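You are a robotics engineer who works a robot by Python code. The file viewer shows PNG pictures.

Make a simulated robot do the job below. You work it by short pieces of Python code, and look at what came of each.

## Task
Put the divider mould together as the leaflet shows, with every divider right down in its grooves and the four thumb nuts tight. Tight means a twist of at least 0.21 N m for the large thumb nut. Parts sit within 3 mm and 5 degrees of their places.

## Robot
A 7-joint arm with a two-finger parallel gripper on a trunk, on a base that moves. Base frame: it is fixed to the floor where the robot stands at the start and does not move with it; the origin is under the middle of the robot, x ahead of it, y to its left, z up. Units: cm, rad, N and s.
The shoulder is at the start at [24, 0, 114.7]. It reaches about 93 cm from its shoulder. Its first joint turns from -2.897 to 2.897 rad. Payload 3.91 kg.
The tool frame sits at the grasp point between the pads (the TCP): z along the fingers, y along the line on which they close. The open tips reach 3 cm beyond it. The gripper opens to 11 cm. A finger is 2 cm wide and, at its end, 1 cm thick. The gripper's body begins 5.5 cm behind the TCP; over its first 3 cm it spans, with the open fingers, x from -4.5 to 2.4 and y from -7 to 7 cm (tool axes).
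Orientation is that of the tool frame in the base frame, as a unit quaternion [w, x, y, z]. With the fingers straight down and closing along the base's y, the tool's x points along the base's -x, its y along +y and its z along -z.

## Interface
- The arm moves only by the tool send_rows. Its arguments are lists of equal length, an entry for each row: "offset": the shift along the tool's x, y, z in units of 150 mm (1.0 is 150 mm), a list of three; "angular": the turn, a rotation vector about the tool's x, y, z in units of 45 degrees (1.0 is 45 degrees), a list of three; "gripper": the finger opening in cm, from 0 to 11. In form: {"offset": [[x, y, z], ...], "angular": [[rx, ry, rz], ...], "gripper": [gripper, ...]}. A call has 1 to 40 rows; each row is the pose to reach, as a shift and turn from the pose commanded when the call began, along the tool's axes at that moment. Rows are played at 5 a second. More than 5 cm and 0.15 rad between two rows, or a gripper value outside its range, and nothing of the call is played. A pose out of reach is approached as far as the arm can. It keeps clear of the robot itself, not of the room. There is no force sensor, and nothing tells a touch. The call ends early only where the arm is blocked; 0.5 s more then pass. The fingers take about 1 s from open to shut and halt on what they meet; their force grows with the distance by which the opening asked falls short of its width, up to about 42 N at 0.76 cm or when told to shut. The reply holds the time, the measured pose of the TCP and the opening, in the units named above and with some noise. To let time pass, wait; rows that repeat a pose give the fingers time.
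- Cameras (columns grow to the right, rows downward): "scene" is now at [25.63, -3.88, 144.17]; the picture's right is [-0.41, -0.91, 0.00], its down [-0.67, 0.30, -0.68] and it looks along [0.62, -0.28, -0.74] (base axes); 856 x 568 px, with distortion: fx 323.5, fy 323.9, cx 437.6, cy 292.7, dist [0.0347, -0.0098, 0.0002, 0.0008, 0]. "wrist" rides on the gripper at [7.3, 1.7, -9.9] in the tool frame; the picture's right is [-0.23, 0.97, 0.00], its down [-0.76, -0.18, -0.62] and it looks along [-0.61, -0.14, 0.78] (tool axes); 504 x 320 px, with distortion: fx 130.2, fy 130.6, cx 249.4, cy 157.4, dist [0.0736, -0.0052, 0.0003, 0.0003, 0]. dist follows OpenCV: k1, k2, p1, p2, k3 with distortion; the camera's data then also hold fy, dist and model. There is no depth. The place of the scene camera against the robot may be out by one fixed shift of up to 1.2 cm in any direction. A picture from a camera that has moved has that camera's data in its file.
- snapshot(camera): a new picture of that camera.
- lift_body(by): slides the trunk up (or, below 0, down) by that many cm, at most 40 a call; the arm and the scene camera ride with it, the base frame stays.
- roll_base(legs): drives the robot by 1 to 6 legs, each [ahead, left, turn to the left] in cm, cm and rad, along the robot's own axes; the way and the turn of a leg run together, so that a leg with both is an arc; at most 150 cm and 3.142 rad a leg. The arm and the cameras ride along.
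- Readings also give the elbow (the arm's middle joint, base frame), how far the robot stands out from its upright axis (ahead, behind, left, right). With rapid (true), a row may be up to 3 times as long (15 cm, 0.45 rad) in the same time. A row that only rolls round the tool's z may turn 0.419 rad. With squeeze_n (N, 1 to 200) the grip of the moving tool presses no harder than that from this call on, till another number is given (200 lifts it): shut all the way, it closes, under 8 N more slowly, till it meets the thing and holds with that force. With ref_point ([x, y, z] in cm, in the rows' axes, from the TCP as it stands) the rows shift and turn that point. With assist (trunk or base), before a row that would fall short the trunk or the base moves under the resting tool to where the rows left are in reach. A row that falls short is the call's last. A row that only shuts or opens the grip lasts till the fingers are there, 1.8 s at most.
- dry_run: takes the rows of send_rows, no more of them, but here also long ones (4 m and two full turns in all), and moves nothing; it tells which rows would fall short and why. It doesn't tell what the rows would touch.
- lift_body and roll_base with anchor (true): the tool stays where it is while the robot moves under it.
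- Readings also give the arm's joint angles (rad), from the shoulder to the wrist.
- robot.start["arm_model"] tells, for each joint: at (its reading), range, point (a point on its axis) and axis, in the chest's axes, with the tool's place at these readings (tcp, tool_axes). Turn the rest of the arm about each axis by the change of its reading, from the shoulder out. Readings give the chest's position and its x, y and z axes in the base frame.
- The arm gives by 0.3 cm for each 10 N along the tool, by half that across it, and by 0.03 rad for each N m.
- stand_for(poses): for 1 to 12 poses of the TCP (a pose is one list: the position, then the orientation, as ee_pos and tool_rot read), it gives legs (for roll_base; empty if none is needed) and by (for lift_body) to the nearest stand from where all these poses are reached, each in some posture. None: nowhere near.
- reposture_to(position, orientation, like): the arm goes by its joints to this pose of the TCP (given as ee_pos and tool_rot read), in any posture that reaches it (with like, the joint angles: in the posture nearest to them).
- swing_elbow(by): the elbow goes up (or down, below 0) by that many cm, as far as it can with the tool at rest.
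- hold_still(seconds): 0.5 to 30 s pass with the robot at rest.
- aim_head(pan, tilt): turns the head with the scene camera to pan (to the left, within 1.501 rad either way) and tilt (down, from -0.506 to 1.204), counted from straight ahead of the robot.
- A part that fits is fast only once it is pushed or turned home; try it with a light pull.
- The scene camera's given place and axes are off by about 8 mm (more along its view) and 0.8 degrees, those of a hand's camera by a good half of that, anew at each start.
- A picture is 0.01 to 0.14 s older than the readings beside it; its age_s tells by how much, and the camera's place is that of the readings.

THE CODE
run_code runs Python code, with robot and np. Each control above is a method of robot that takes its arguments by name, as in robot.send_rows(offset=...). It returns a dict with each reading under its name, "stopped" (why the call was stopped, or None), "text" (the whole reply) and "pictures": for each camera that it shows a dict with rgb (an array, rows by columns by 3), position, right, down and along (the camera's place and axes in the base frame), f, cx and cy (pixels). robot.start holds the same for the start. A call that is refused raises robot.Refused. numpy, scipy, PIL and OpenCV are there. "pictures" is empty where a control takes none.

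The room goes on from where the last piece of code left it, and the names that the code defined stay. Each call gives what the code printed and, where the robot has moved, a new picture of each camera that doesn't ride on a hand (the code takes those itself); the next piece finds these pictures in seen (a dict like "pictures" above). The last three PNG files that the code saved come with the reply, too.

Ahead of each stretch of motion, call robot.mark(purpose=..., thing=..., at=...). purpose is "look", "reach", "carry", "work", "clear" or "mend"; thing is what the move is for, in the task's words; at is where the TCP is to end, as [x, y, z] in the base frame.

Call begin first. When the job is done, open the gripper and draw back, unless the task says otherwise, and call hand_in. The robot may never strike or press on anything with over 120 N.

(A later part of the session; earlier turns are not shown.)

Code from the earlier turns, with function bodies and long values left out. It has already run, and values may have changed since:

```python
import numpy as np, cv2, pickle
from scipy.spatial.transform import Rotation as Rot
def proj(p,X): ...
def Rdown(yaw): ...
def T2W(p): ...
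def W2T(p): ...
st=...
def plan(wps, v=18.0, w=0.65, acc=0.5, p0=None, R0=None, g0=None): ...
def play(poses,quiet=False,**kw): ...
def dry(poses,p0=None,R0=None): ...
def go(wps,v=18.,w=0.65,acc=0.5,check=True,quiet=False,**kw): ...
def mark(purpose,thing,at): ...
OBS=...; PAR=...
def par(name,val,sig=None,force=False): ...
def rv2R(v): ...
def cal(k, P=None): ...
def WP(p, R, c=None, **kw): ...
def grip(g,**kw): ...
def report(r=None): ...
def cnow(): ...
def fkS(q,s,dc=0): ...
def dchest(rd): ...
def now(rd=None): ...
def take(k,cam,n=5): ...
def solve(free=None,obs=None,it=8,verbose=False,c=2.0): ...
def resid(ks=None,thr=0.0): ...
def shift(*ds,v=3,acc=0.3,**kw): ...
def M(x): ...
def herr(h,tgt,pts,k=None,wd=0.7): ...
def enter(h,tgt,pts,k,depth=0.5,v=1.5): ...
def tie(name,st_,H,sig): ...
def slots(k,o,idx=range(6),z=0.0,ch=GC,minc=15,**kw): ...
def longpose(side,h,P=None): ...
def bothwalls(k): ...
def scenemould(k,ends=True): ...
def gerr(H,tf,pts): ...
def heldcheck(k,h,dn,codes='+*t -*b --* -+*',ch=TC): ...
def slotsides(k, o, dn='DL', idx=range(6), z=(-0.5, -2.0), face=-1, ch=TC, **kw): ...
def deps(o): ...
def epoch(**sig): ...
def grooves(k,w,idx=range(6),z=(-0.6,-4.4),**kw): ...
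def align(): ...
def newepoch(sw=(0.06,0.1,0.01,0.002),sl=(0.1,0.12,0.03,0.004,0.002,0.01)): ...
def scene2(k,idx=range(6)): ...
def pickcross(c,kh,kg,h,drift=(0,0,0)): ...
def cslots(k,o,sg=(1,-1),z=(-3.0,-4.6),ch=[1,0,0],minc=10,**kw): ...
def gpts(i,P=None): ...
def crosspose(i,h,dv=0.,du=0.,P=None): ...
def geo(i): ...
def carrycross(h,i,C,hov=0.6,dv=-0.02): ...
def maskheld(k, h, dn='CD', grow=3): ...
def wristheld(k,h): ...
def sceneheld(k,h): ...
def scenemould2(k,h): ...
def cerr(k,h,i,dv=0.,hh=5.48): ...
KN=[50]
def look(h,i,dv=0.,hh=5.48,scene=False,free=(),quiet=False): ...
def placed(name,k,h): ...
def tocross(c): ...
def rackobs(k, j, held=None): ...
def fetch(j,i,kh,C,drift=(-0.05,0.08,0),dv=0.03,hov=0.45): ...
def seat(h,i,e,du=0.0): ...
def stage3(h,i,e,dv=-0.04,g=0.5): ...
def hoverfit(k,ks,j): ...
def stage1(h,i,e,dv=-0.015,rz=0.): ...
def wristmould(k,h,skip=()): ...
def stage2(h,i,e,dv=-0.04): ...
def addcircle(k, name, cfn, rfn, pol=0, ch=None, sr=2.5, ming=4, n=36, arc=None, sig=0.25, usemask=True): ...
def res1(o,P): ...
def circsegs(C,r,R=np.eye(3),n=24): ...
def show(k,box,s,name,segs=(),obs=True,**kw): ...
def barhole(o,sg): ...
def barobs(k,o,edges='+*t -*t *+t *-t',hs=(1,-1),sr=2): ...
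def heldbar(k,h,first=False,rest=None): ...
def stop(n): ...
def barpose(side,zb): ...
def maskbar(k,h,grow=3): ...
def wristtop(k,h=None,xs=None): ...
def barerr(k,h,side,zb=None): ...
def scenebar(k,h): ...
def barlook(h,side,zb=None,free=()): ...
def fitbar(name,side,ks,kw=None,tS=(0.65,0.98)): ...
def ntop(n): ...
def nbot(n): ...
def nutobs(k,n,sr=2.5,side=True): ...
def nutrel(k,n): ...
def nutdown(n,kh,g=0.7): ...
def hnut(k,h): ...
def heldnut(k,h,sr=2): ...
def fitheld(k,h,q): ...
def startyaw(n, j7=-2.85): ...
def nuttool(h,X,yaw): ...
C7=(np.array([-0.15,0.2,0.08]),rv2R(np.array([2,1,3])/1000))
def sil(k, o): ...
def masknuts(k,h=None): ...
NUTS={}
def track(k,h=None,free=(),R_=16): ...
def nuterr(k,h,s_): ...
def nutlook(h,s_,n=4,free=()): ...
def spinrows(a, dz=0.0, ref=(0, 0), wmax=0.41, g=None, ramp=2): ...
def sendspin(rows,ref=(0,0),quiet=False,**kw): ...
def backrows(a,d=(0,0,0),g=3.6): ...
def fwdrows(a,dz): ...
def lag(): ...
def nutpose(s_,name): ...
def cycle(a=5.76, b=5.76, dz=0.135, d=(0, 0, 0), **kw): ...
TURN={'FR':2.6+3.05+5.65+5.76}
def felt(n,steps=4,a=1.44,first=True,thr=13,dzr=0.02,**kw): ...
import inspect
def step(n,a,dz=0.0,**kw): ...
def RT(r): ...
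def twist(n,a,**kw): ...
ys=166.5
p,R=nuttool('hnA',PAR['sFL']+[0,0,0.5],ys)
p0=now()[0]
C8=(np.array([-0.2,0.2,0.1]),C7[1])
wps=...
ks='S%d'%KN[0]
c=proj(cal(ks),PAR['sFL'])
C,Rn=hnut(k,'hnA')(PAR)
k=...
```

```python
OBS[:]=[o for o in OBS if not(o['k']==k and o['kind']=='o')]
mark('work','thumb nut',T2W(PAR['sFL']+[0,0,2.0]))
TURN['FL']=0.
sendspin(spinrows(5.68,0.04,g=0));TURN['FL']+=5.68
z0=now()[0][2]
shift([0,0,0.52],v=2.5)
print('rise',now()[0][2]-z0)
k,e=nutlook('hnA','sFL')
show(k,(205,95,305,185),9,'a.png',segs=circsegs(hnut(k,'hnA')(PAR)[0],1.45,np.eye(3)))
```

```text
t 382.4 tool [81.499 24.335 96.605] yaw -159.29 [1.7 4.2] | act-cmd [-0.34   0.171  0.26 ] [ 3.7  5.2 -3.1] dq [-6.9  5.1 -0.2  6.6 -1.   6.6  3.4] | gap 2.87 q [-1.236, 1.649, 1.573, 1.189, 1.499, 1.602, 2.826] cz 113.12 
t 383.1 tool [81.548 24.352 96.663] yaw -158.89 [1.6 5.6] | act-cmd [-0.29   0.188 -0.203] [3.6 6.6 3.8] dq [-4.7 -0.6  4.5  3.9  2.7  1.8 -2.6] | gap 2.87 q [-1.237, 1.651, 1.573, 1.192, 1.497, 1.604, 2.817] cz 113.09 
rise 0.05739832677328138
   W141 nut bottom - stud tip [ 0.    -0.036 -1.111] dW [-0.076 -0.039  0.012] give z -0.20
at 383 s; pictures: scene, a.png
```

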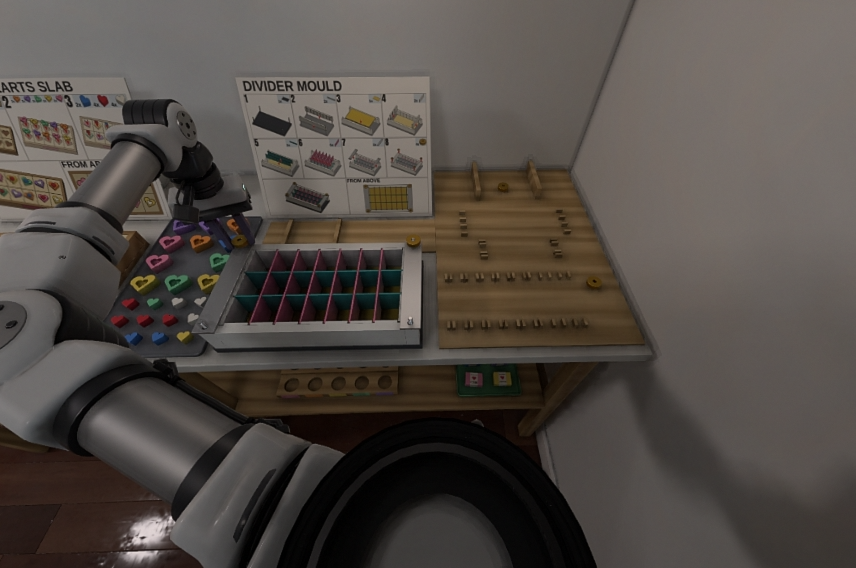

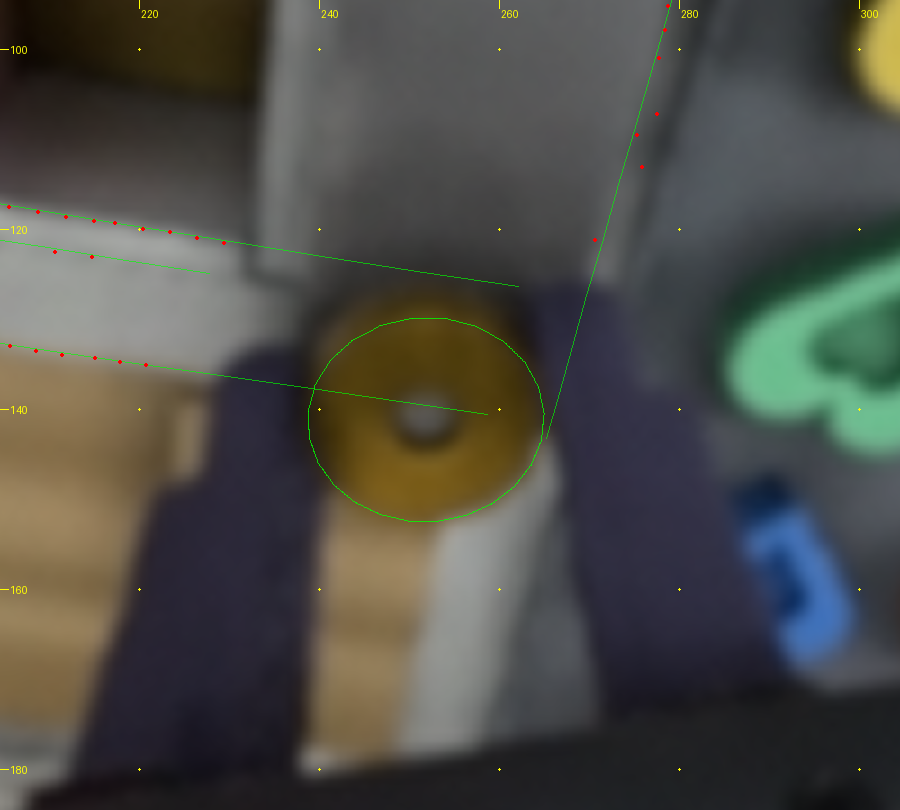

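```python
def strokes(n,N,d0=(0,0,0),a=5.8,dz=0.13,sq=18):
    for i in range(N):
        j=st.last['joint angles'][6];b=j+2.92
        cycle(a=a,b=b,dz=dz,d=d0 if i==0 else (0,0,0),squeeze_n=sq,quiet=True);TURN[n]+=a
        print('   total %.2f lag %.1f gap %.2f J7 %.3f'%(TURN[n],lag(),st.last['finger_gap'],st.last['joint angles'][6]),now()[0].round(2),'give',cnow()[0].round(2),'t',st.last['t'],st.last['stopped'])
        if st.last['stopped'] or lag()>12: break
NUTS['sFL']=PAR['sFL']+[0,0,0.1]
strokes('FL',2,d0=(0.02,0,-0.1))
KN[0]+=1;k='W%d'%KN[0];take(k,'wrist',5)
show(k,(205,95,305,185),9,'a.png')
```

```text
total 11.48 lag 3.5 gap 2.74 J7 2.882 [81.6  24.33 96.84] give [-0.26  0.17  0.21] t 392.0 None
   total 17.28 lag 4.6 gap 2.74 J7 2.878 [81.58 24.31 96.65] give [-0.28  0.15  0.14] t 400.7 None
at 401 s; pictures: scene, a.png
```

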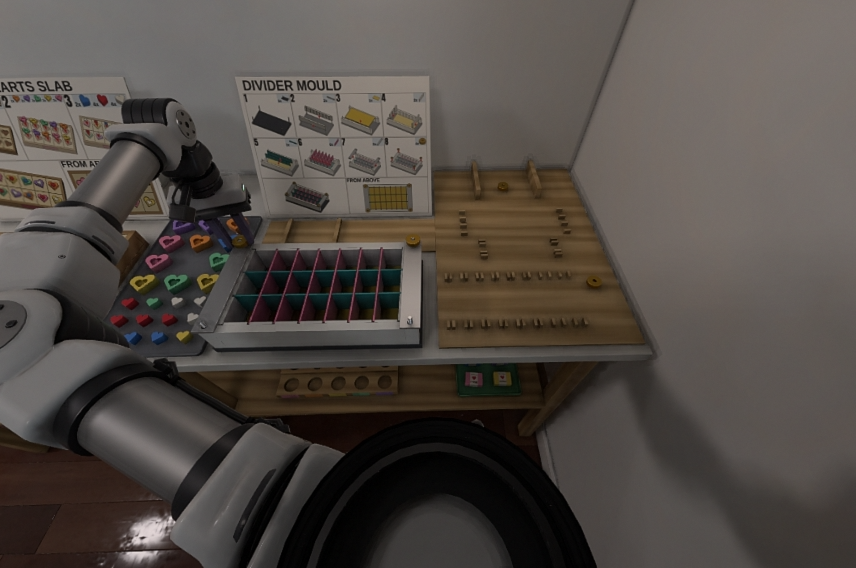

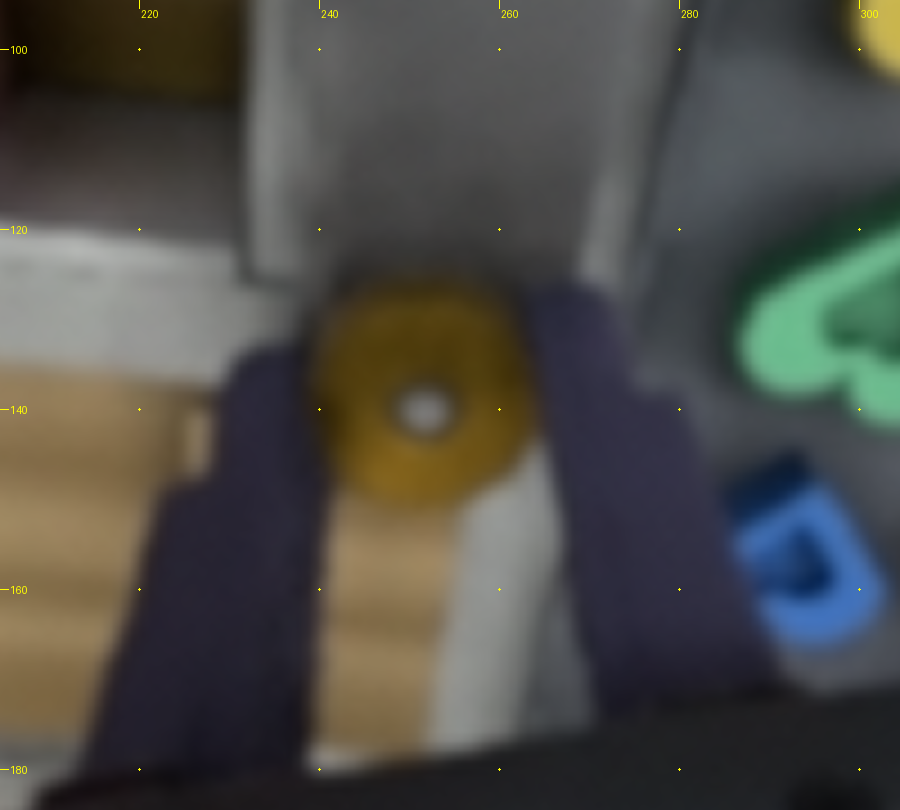

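```python
strokes('FL',2,d0=(0.0,0,-0.05))
KN[0]+=1;k='W%d'%KN[0];take(k,'wrist',5)
show(k,(205,95,305,185),9,'a.png')
```

```text
total 23.08 lag 0.5 gap 2.74 J7 2.885 [81.32 24.3  96.43] give [-0.54  0.13  0.1 ] t 409.4 None
   total 28.88 lag 3.7 gap 2.74 J7 2.876 [81.55 24.34 96.41] give [-0.31  0.17  0.22] t 418.8 None
at 419 s; pictures: scene, a.png
```

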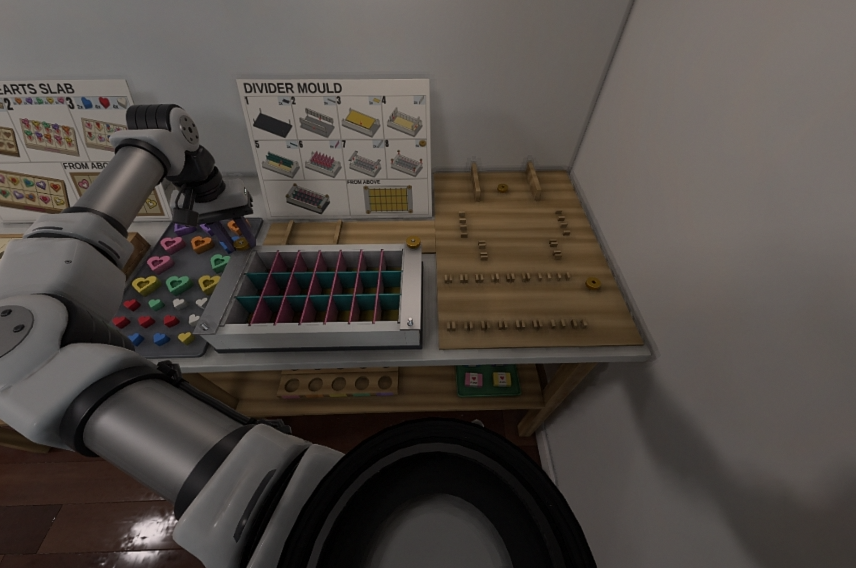

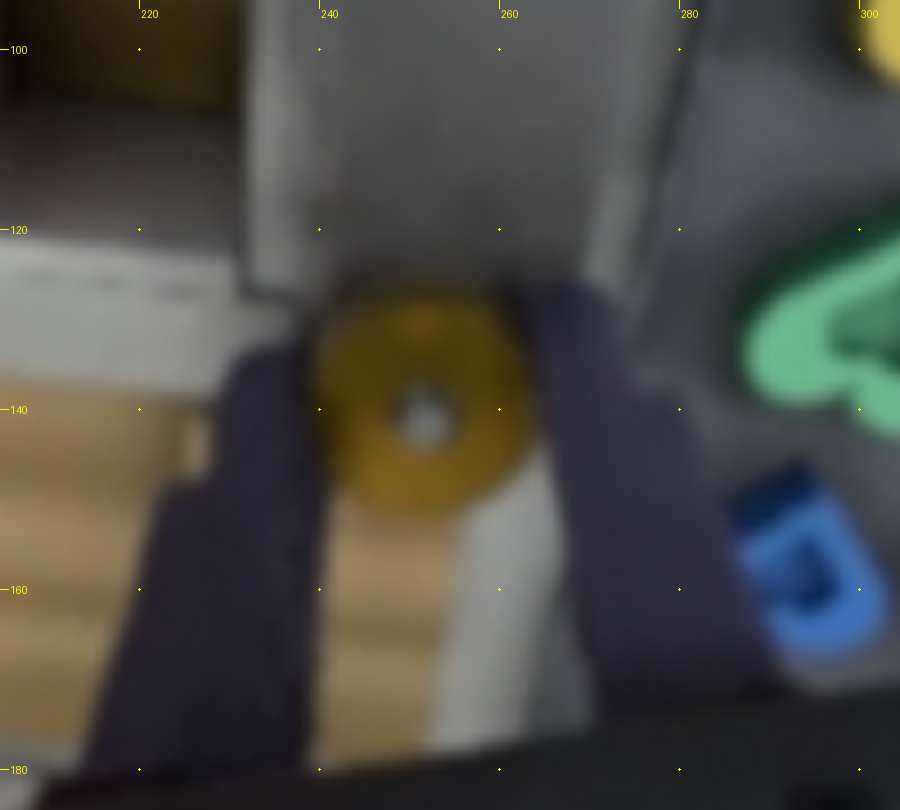

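```python
def final(n,b=4.4,a=1.5,sq=30):
    cycle(a=a,b=b,dz=0.02,squeeze_n=sq,quiet=True);TURN[n]+=a
    print('   total %.2f lag %.1f gap %.2f J7 %.3f'%(TURN[n],lag(),st.last['finger_gap'],st.last['joint angles'][6]),now()[0].round(2),'give',cnow()[0].round(2),'t',st.last['t'],st.last['stopped'])
final('FL',b=4.6,a=1.6)
```

```text
total 30.48 lag 11.9 gap 2.79 J7 -0.131 [81.53 24.34 96.34] give [-0.33  0.18  0.17] t 425.4 None
at 425 s; pictures: scene
```

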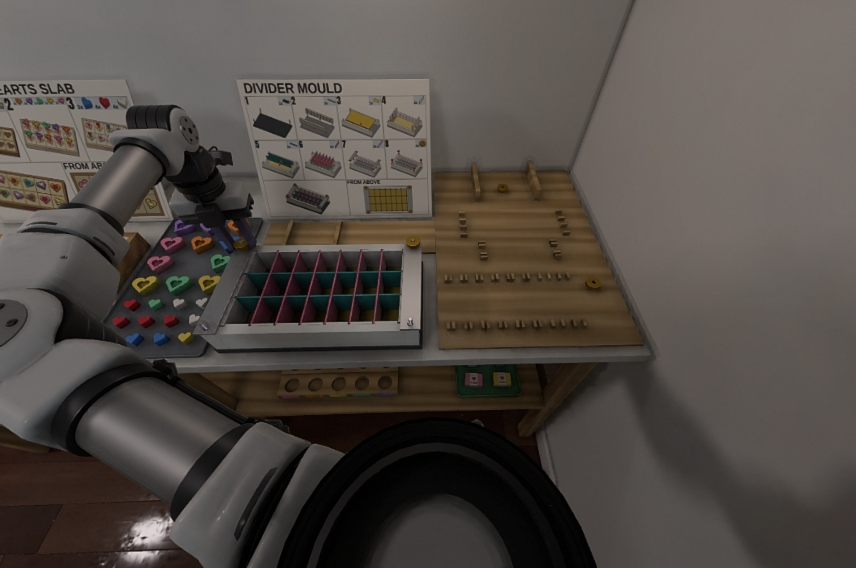

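```python
for i in range(3):
    twist('FL',0.27,squeeze_n=35)
    if lag()>17: break
```

```text
total 30.75 lag 12.7 gap 2.89 dJ7 267 mrad z 96.33 give [-0.33  0.14  0.15] t 426.0
   total 31.02 lag -0.7 gap 2.82 dJ7 283 mrad z 96.38 give [-0.27  0.13  0.21] t 426.7
   total 31.29 lag 20.1 gap 2.72 dJ7 251 mrad z 96.39 give [-0.37  0.25  0.21] t 427.3
at 427 s; pictures: scene
```

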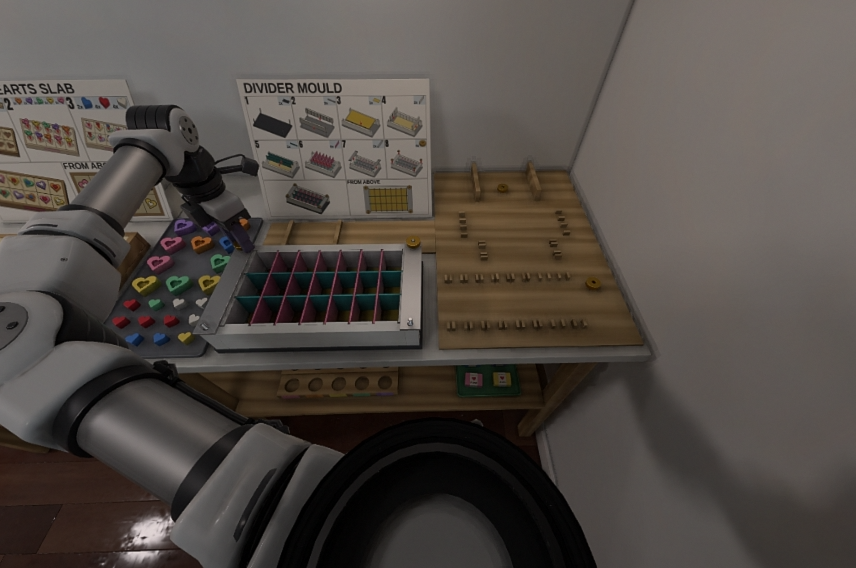

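```python
NUTS['sFL']=np.array([PAR['sFL'][0],PAR['sFL'][1],94.22])
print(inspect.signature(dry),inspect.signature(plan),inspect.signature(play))
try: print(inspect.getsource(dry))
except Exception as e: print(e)
report()
KN[0]+=1;ks='S%d'%KN[0];take(ks,'scene',6)
segs=[(np.array([58.3,v,85.0]),np.array([118.5,v,85.0])) for v in(-55.5,)]+[(np.array([118.5,-55.5,85.0]),np.array([118.5,-55.5,140.0])),(np.array([118.5,-55.5,85.0]),np.array([118.5,0,85.0]))]+circsegs(PAR['nC'],1.45,np.eye(3))
show(ks,(480,20,720,400),3,'a.png',segs=segs,obs=False,gain=1.6)
```

```text
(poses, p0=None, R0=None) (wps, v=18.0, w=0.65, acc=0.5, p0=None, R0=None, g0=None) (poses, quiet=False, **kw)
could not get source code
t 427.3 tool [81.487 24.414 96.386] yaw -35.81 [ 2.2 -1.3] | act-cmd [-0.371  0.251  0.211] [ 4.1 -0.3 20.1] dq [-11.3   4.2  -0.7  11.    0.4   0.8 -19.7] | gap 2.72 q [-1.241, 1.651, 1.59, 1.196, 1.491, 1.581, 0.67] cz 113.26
at 427 s; pictures: a.png
```

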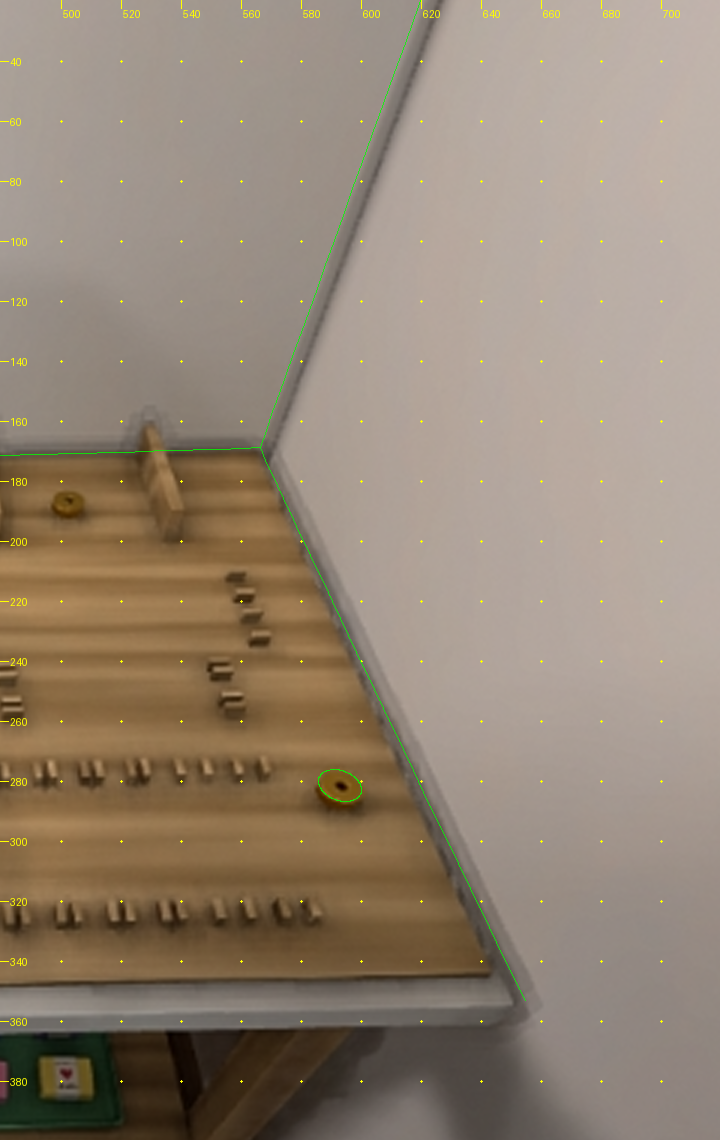

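```python
p0=now()[0];Cn=PAR['nC'];S_=PAR['sNR']
wps=[WP([p0[0],p0[1],98.8],-35.8,C8,g=4.5),WP([p0[0]-0.5,p0[1]-6,101],-25,C8),WP([77,-12,101.5],30,C8),WP([Cn[0],Cn[1]+5,97.5],76,C8),WP([Cn[0],Cn[1],93.5],80,C8),WP([Cn[0],Cn[1],91.0],80,C8,v=8)]
ps=plan(wps,v=20,w=0.7);print(len(ps))
print(dry(ps))
def simq(wl):
    q=np.array(st.last['joint angles'],float);out=[]
    for p,yaw in wl:
        Rt=Rdown(np.radians(yaw));o0,R0,_=fkS(q,st.stand,dchest(st.last));rv=Rot.from_matrix(Rt@R0.T).as_rotvec()
        for s_ in np.linspace(0,1,30)[1:]:
            for _ in range(2):
                o,R,J=fkS(q,st.stand,dchest(st.last));q+=np.linalg.pinv(J)@np.r_[o0+(np.array(p)-o0)*s_-o,Rot.from_matrix(rv2R(rv*s_)@R0@R.T).as_rotvec()]
        print(np.round(p,1),yaw,q.round(2))
simq([([77,-12,101.5],30),([Cn[0],Cn[1],91],80),([Cn[0],Cn[1],88.9],80),([68,-30,101],85),(S_+[0,0,2.2],90)])
print([(j['range']) for j in robot.start['arm_model']['joints']] if 'joints' in robot.start['arm_model'] else robot.start['arm_model'])
```

```text
26
every row is in reach
[ 77.  -12.  101.5] 30 [-1.02  1.83  1.53  1.92  1.31  1.53 -1.42]
[ 74.3 -48.4  91. ] 80 [-0.09  1.74  1.79  1.57  1.4   1.35 -2.84]
[ 74.3 -48.4  88.9] 80 [-0.08  1.71  1.82  1.57  1.42  1.33 -2.85]
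[ 68 -30 101] 85 [-0.68  1.94  1.55  2.11  1.24  1.4  -2.89]
[ 61.7 -10.   96.7] 90 [-1.35  1.87  1.55  2.43  1.36  1.36 -2.64]
{'at': [0.21729, 1.7551, 1.07495, 1.89787, 1.21248, 1.96454, 0.9074], 'range': [[-2.86234, 2.86234], [-1.15192, 2.16421], [-2.56563, 2.56563], [0.03491, 2.56563], [-2.86234, 2.86234], [-2.00713, 2.00713], [-3.00197, 3.00197]], 'point': [[10.0, 0.0, 10.0], [10.0, 0.0, 0.0], [20.37, -2.29, 1.98], [43.59, -10.59, 8.25], [39.93, -20.63, 13.82], [26.01, -38.44, 23.22], [26.01, -38.44, 16.22]], 'axis': [[0.0, 0.0, -1.0], [-0.2156, -0.9765, 0.0], [0.9599, -0.212, 0.1833], [0.0548, -0.4994, -0.8646], [-0.5687, -0.7274, 0.3841], [0.7878, -0.6159, 0.0001], [-0.0002, -0.0004, -1.0]], 'slides': [False, False, False, False, False, False, False], 'tcp': [26.01, -38.45, 2.72], 'tool_axes': [[-1.0, 0.0002, 0.0002], [0.0002, 1.0, -0.0004], [-0.0002, -0.0004, -1.0]]}
at 427 s; pictures: scene
```

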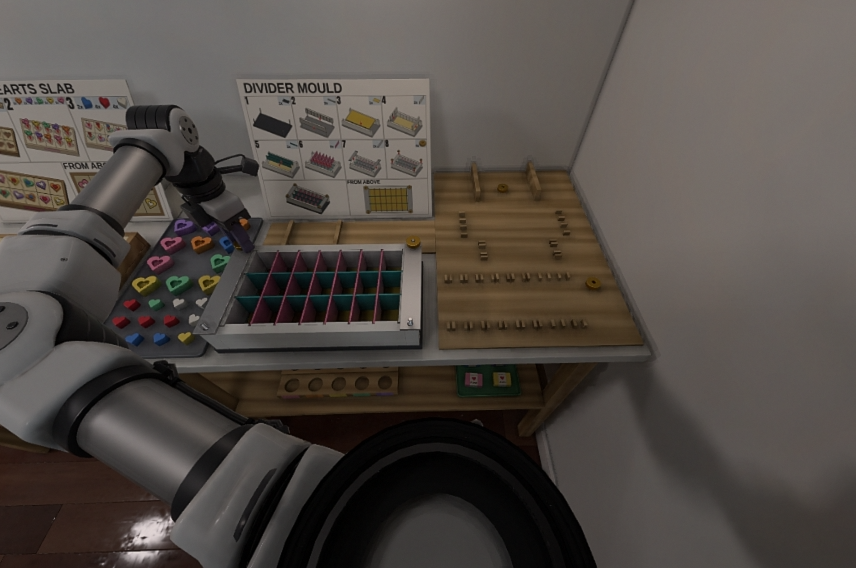

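```python
def PW(p,yaw,g=3.6):
    w=WP(p,yaw,C8);return (w['p'],w['R'],g)
ps2=[PW([p0[0],p0[1],99],-35.8),PW([77,-12,101.5],30),PW([Cn[0],Cn[1],91],80),PW([Cn[0],Cn[1],88.9],80),PW([Cn[0],Cn[1],95],80),PW([68,-30,101],82),PW(S_+[0,0,5],98),PW(S_+[0,0,2],98)]+[PW(S_+[0,0,2],98-a) for a in np.linspace(20,325,16)]
print(dry(ps2))
```

```text
every row is in reach
at 427 s; pictures: scene
```

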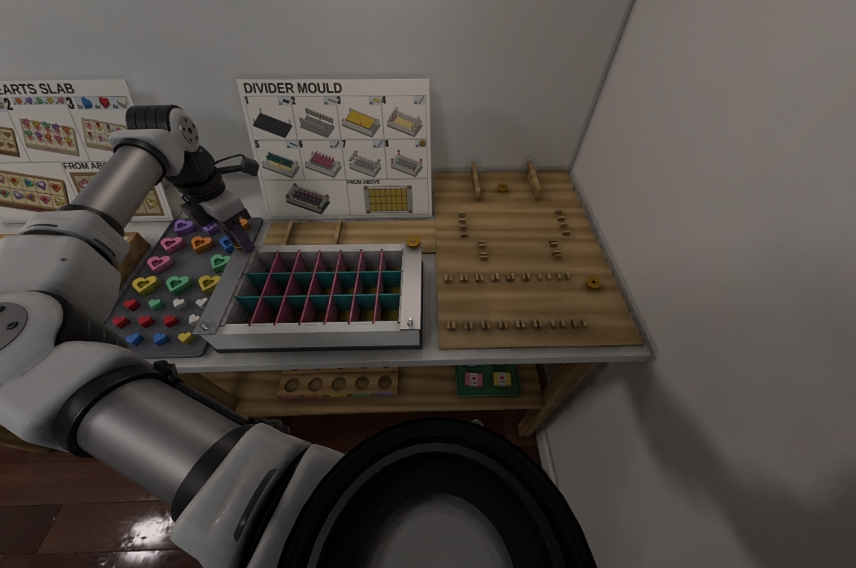

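```python
mark('clear','thumb nut',T2W([p0[0],p0[1],99.0]))
grip(4.0,quiet=True)
mark('reach','thumb nut',T2W([Cn[0],Cn[1],88.9]))
r=go(wps,v=21,w=0.7)
KN[0]+=1;kh='W%d'%KN[0];take(kh,'wrist',5)
par('nC',PAR['nC'],[0.3,0.3,0.03],force=True)
for it in range(2): print(nutobs(kh,'nC',sr=4-1.5*it));solve(free=['nC','d'+kh])
print(PAR['nC'],nutrel(kh,'nC'));resid([kh])
c=proj(cal(kh),PAR['nC']);show(kh,(int(c[0])-60,int(c[1])-45,int(c[0])+60,int(c[1])+50),8,'a.png')
```

```text
t 432.9 tool [ 74.358 -48.484  90.748] yaw 80.12 [ 2.7 -0.1] | act-cmd [-0.095  0.142 -0.152] [4.7 0.9 5.1] dq [-0.7 -0.   3.2  3.7  0.6  0.8 -7.2] | gap 4.51 q [-0.07, 1.799, 1.854, 1.566, 1.332, 1.299, -2.829] cz 112.97 
[18, 8, 16]
[18, 8, 16]
[ 74.19  -48.415  86.996] [ 0.03  -0.178  3.735]
W145 nCrim[0.1] nCrim2[0.22] nChole[-0.23]
at 433 s; pictures: scene, a.png
```

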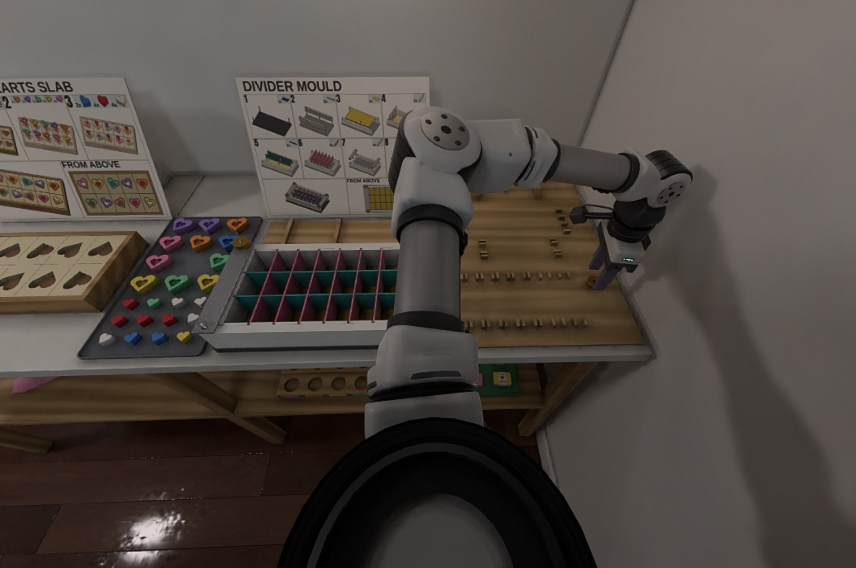

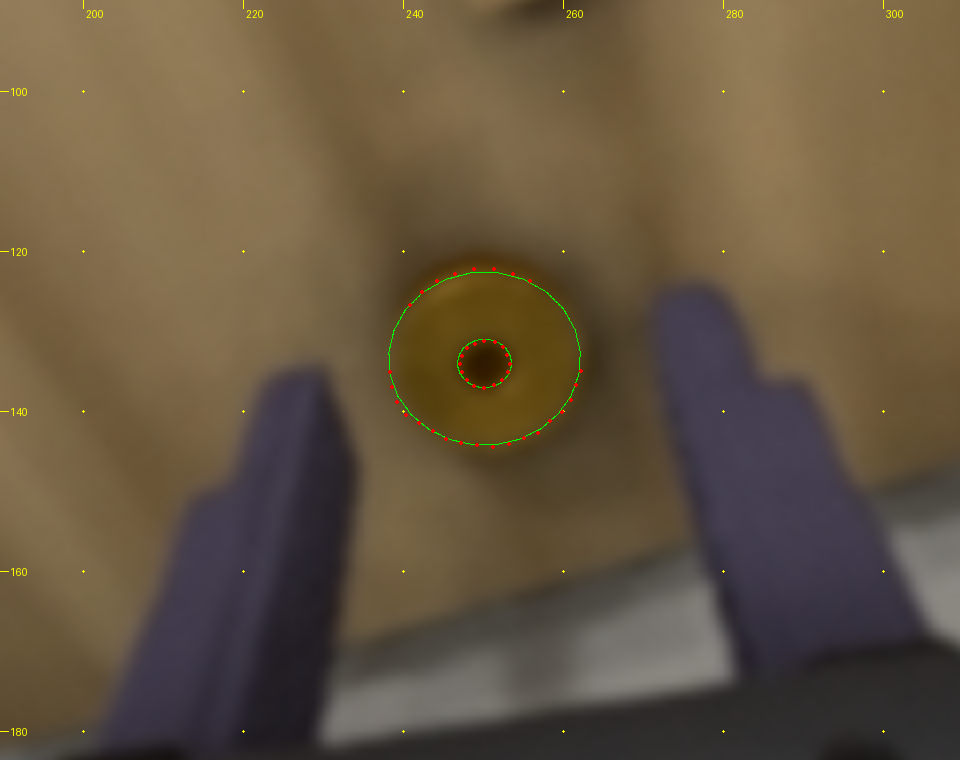

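```python
k,q=nutdown('nC',kh)
if abs(q[0])<0.2 and abs(q[1])<0.3:
    grip(0,squeeze_n=25)
    KN[0]+=1;k='W%d'%KN[0];take(k,'wrist',5)
    fitheld(k,'hnC',q)
    show(k,(205,95,305,185),9,'a.png')
print(startyaw('sNR'))
```

```text
W146 nut in tool [-0.044  0.078  1.987]
t 435.4 tool [ 74.238 -48.412  89.027] yaw 80.17 [-0.3 -0.8] | act-cmd [-0.097  0.165 -0.057] [1.7 0.2 5.9] dq [-3.4  1.2  1.4  6.5  0.6 -1.  -8.4] | gap 2.87 q [-0.068, 1.778, 1.876, 1.571, 1.354, 1.272, -2.838] cz 112.97 
hnC [-0.109 -0.002  1.982]
W147 hnCrim[0.18] hnChole[0.21]
(np.float64(105.09532110428161), array([-1.367,  2.012,  1.553,  2.429,  1.258,  1.253, -2.415]))
at 435 s; pictures: scene, a.png
```

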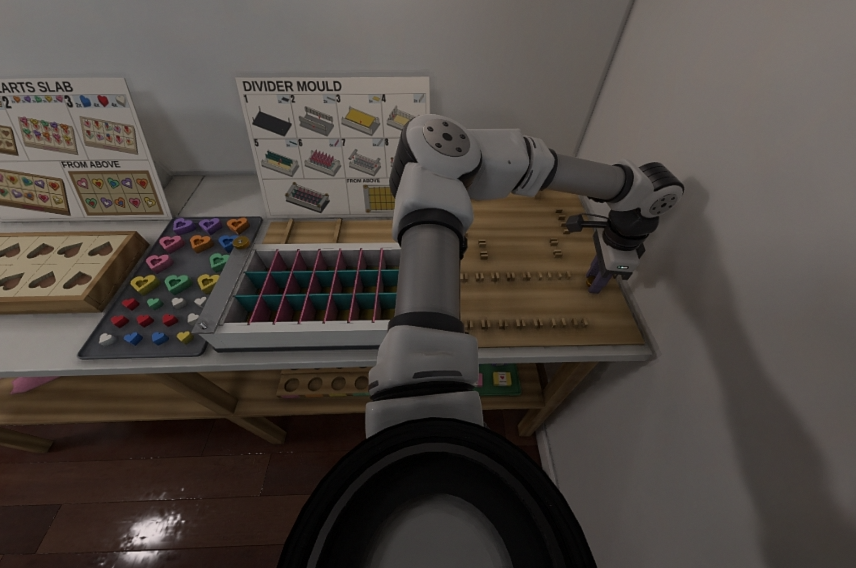

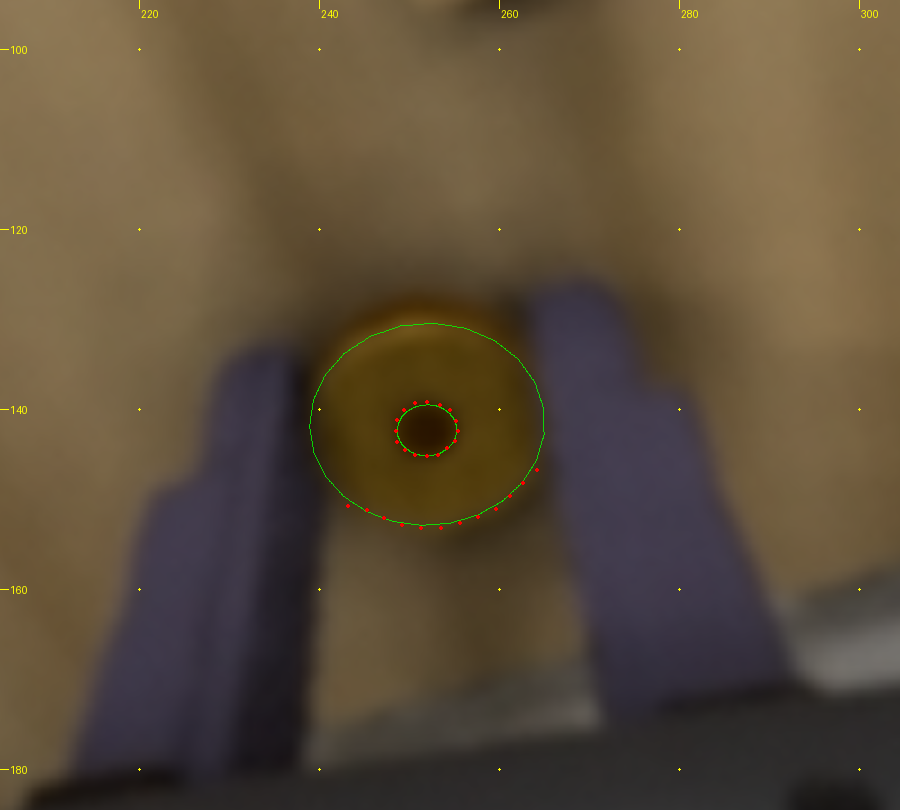

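```python
ys=103.
p,R=nuttool('hnC',PAR['sNR']+[0,0,0.55],ys);p0=now()[0]
C9=(np.array([-0.12,0.17,0.05]),C7[1])
wps=[WP([p0[0],p0[1]+0.2,92.3],80,C9),WP([p0[0]-2.5,p0[1]+8,97.5],79,C9),WP([p[0]+2,p[1]-9,99.6],92,C9),WP(p+[0,-0.3,1.1],ys,C9),WP(p,ys,C9,v=4)]
print(dry(plan(wps,v=18,w=0.7)))
mark('carry','thumb nut',T2W(p-[0,0,1.5]))
r=go(wps,v=18,w=0.7)
k,e=nutlook('hnC','sNR')
resid([k])
show(k,(100,10,400,230),3,'a.png',segs=circsegs(PAR['sNR'],0.3,np.eye(3)))
KN[0]+=1;ks='S%d'%KN[0];take(ks,'scene',8)
c=proj(cal(ks),PAR['sNR']);print(c)
C,Rn=hnut(k,'hnC')(PAR)
a=show(ks,(int(c[0])-30,int(c[1])-28,int(c[0])+30,int(c[1])+22),15,'b.png',segs=circsegs(PAR['sNR'],0.3,np.eye(3))+circsegs(PAR['sNR']-[0,0,1.68],0.4,np.eye(3))+circsegs(C,1.45,np.eye(3)),obs=False,gain=1.5)
```

```text
every row is in reach
t 439.4 tool [ 61.75  -10.022  98.539] yaw 102.97 [ 3.2 -2.7] | act-cmd [-0.078  0.084  0.161] [ 5.2 -1.7  2.6] dq [-3.2  4.4 -5.2  2.5 -2.   2.9 -3.1] | gap 2.87 q [-1.368, 1.922, 1.497, 2.428, 1.286, 1.356, -2.84] cz 113.15 
   W148 nut bottom - stud tip [-0.038 -0.027  0.614] dW [-0.089  0.049 -0.046] give z 0.16
W148 wn-*t[-0.06] wn+*t[0.16] wnseam[0.06] lf+*t[0.01] ln+*t[0.2] x0-*t[-0.12] bR-*t[0.16]
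[409.266 317.83 ]
at 439 s; pictures: scene, a.png, b.png
```

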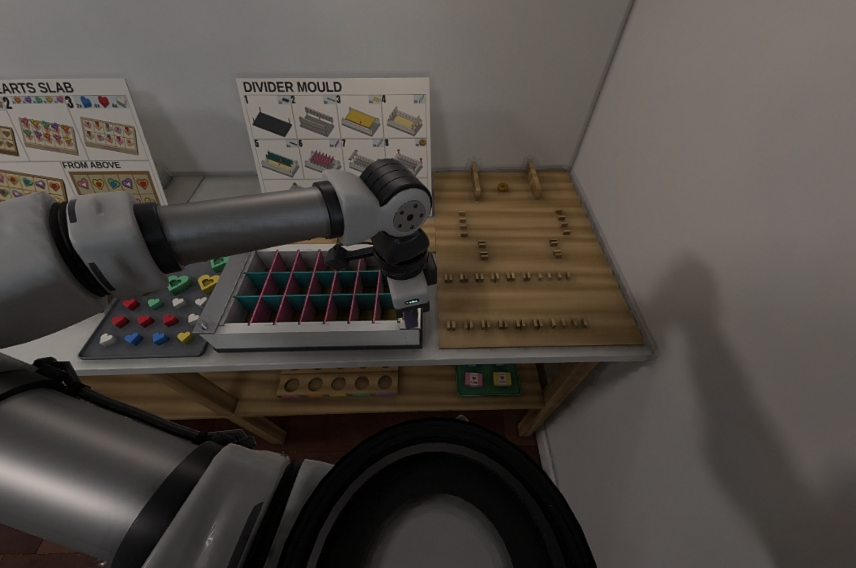

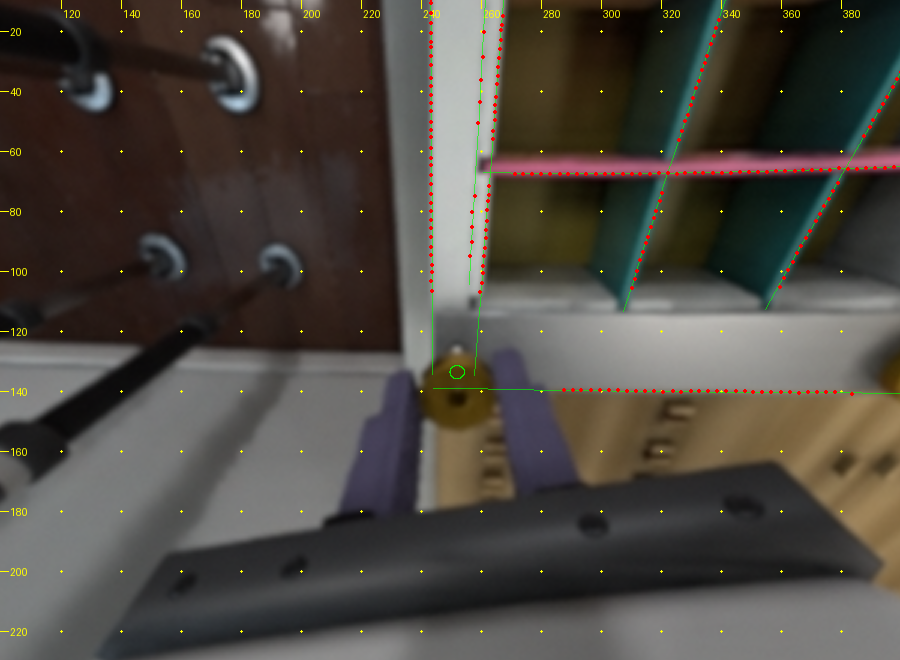

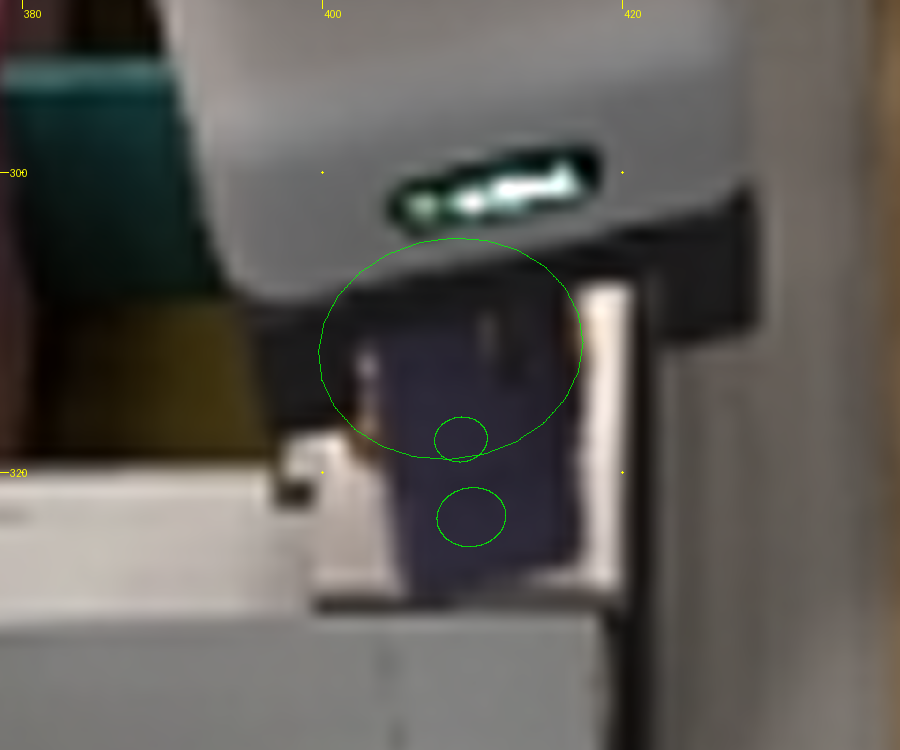

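```python
shift([0.02,0.01,-0.4],[0,0,-0.7],v=2.2)
k,e=nutlook('hnC','sNR')
if cnow()[0][2]<0.3:
    shift([0.0,0.0,-0.72],v=2)
    k,e=nutlook('hnC','sNR')
show(k,(205,95,305,185),9,'a.png',segs=circsegs(hnut(k,'hnC')(PAR)[0],1.45,np.eye(3)))
```

```text
t 440.6 tool [61.654 -9.947 97.46 ] yaw 103.04 [ 3.1 -4.5] | act-cmd [-0.194  0.15   0.181] [ 5.1 -3.6  3.6] dq [-8.6  4.7 -7.3  7.  -1.1  2.  -3.8] | gap 2.87 q [-1.365, 1.913, 1.529, 2.438, 1.319, 1.339, -2.85] cz 113.15 
   W150 nut bottom - stud tip [-0.067 -0.02  -0.429] dW [-0.029 -0.019 -0.01 ] give z 0.18
t 441.5 tool [61.704 -9.939 96.912] yaw 102.93 [ 5.5 -4.9] | act-cmd [-0.144  0.157  0.353] [ 7.5 -3.9  1.7] dq [ -7.8   7.4 -11.8   5.3  -5.    5.2  -1.5] | gap 2.86 q [-1.356, 1.909, 1.548, 2.438, 1.337, 1.332, -2.855] cz 113.16 
   W151 nut bottom - stud tip [-0.017  0.032 -1.028] dW [-0.029  0.017 -0.061] give z 0.35
at 442 s; pictures: scene, a.png
```

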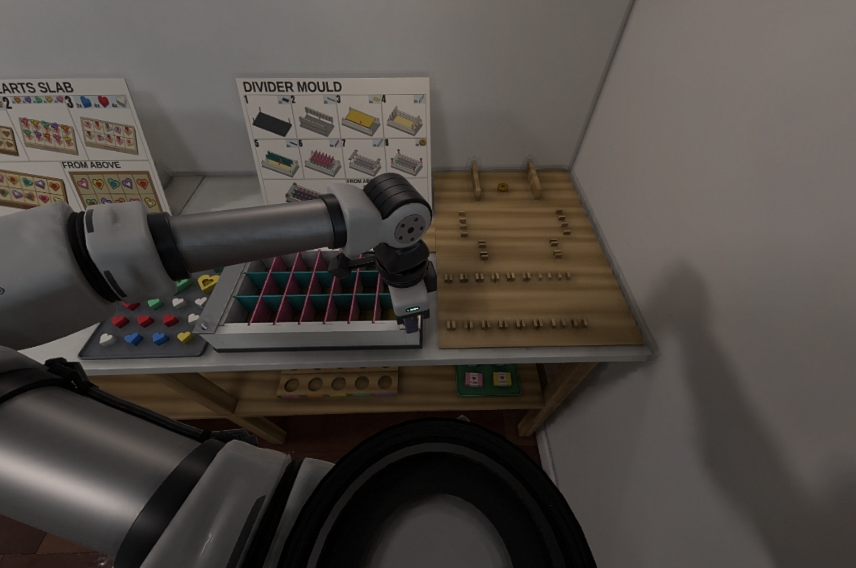

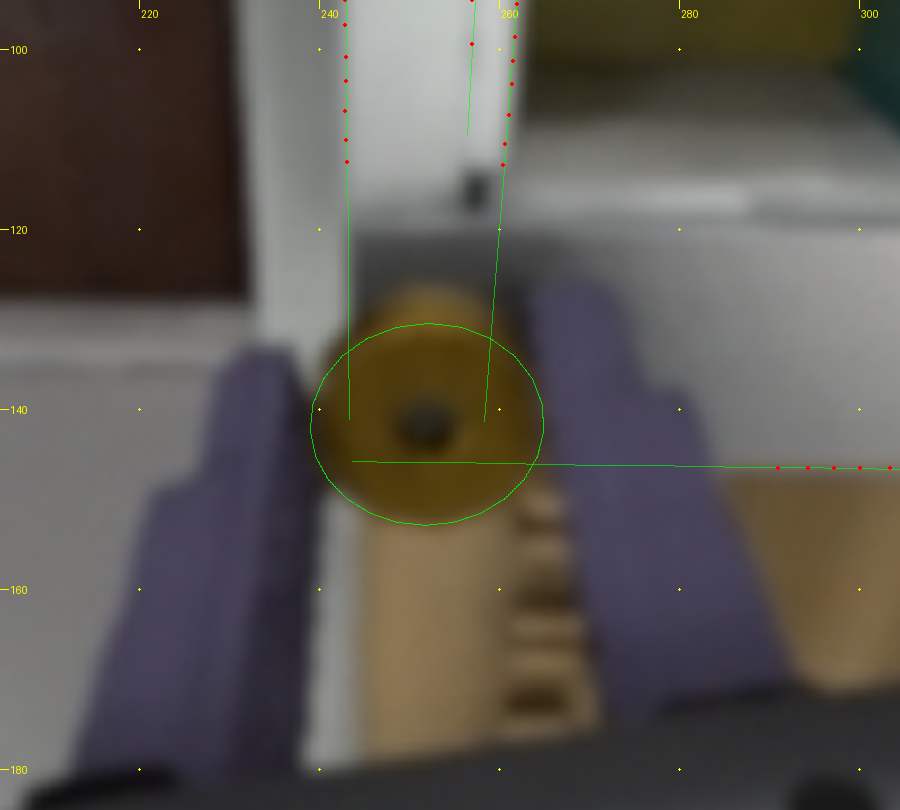

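```python
mark('work','thumb nut',T2W(PAR['sNR']+[0,0,2.0]))
TURN['NR']=0.
sendspin(spinrows(5.7,0.1,g=0),ref=(PAR['hnC'][0],0));TURN['NR']+=5.7
z0=now()[0][2]
shift([0,0,0.52],v=2.5)
print('rise',now()[0][2]-z0)
k,e=nutlook('hnC','sNR')
show(k,(205,95,305,185),9,'a.png',segs=circsegs(hnut(k,'hnC')(PAR)[0],1.45,np.eye(3)))
```

```text
t 445.2 tool [61.758 -9.995 96.732] yaw 136.71 [ 4.5 -4.9] | act-cmd [-0.036  0.132  0.273] [ 6.5 -3.9  8.1] dq [-1.7  6.2 -7.3  2.1 -3.6  3.9 -8.8] | gap 2.72 q [-1.319, 1.541, 1.388, 2.436, 1.456, 1.714, 2.775] cz 112.19 
t 446.0 tool [61.728 -9.993 96.743] yaw 136.72 [ 1.8 -5.3] | act-cmd [-0.066  0.134 -0.236] [ 3.8 -4.3  8.3] dq [-5.6 -1.4  6.9  5.6 11.  -2.5 -6.9] | gap 2.72 q [-1.323, 1.539, 1.389, 2.438, 1.457, 1.712, 2.777] cz 112.26 
rise 0.011296782367736569
   W152 nut bottom - stud tip [ 0.005  0.006 -1.183] dW [-0.085  0.026 -0.047] give z -0.24
at 446 s; pictures: scene, a.png
```

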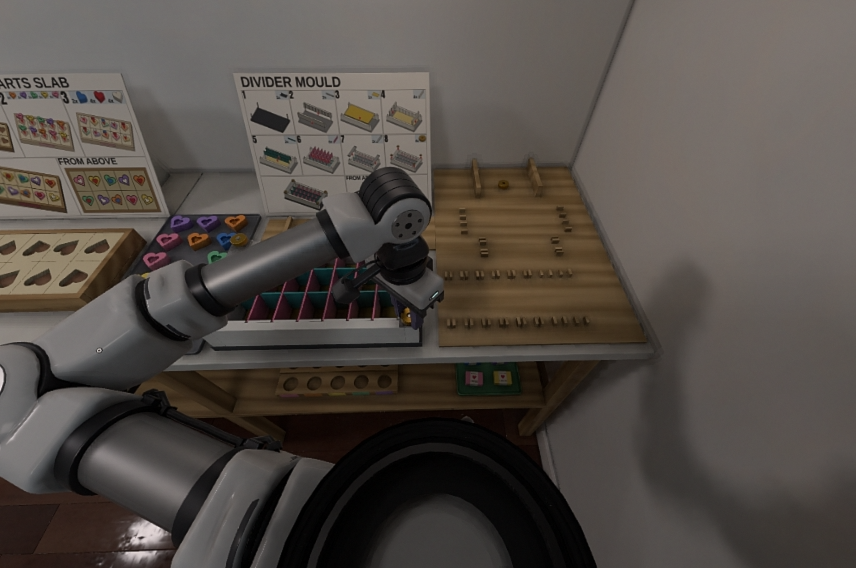

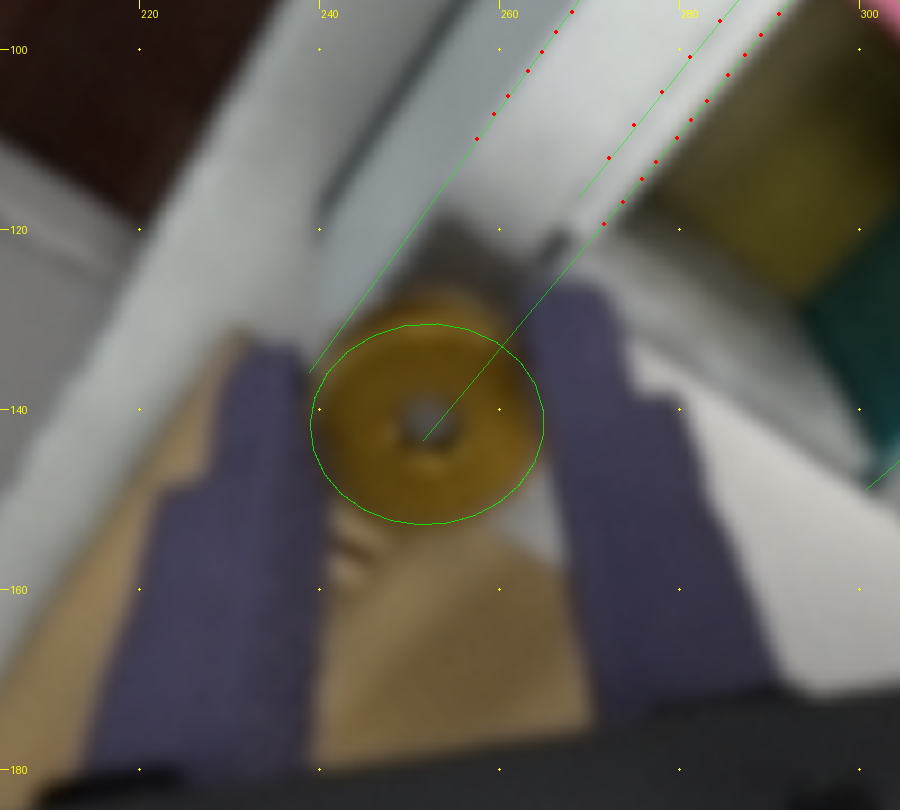

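```python
print(W2T(np.array(st.last['elbow'])))
NUTS['sNR']=PAR['sNR']+[0,0,0.1]
strokes('NR',1,d0=(0.07,-0.07,-0.26))
report();print(W2T(np.array(st.last['elbow'])))
KN[0]+=1;k='W%d'%KN[0];take(k,'wrist',5)
show(k,(205,95,305,185),9,'a.png')
```

```text
[ 43.036  20.271 111.63 ]
   total 11.50 lag 2.9 gap 2.75 J7 2.889 [ 61.74 -10.03  96.71] give [-0.12  0.17  0.12] t 454.4 None
t 454.4 tool [ 61.741 -10.025  96.707] yaw 130.51 [-0.8 -1.8] | act-cmd [-0.123  0.172  0.118] [ 1.2 -0.8  2.9] dq [-6.6  1.3 -3.9  3.1 -3.1  2.   0.3] | gap 2.75 q [-1.323, 1.538, 1.405, 2.435, 1.466, 1.702, 2.889] cz 112.61 
[ 42.858  20.243 112.05 ]
at 454 s; pictures: scene, a.png
```

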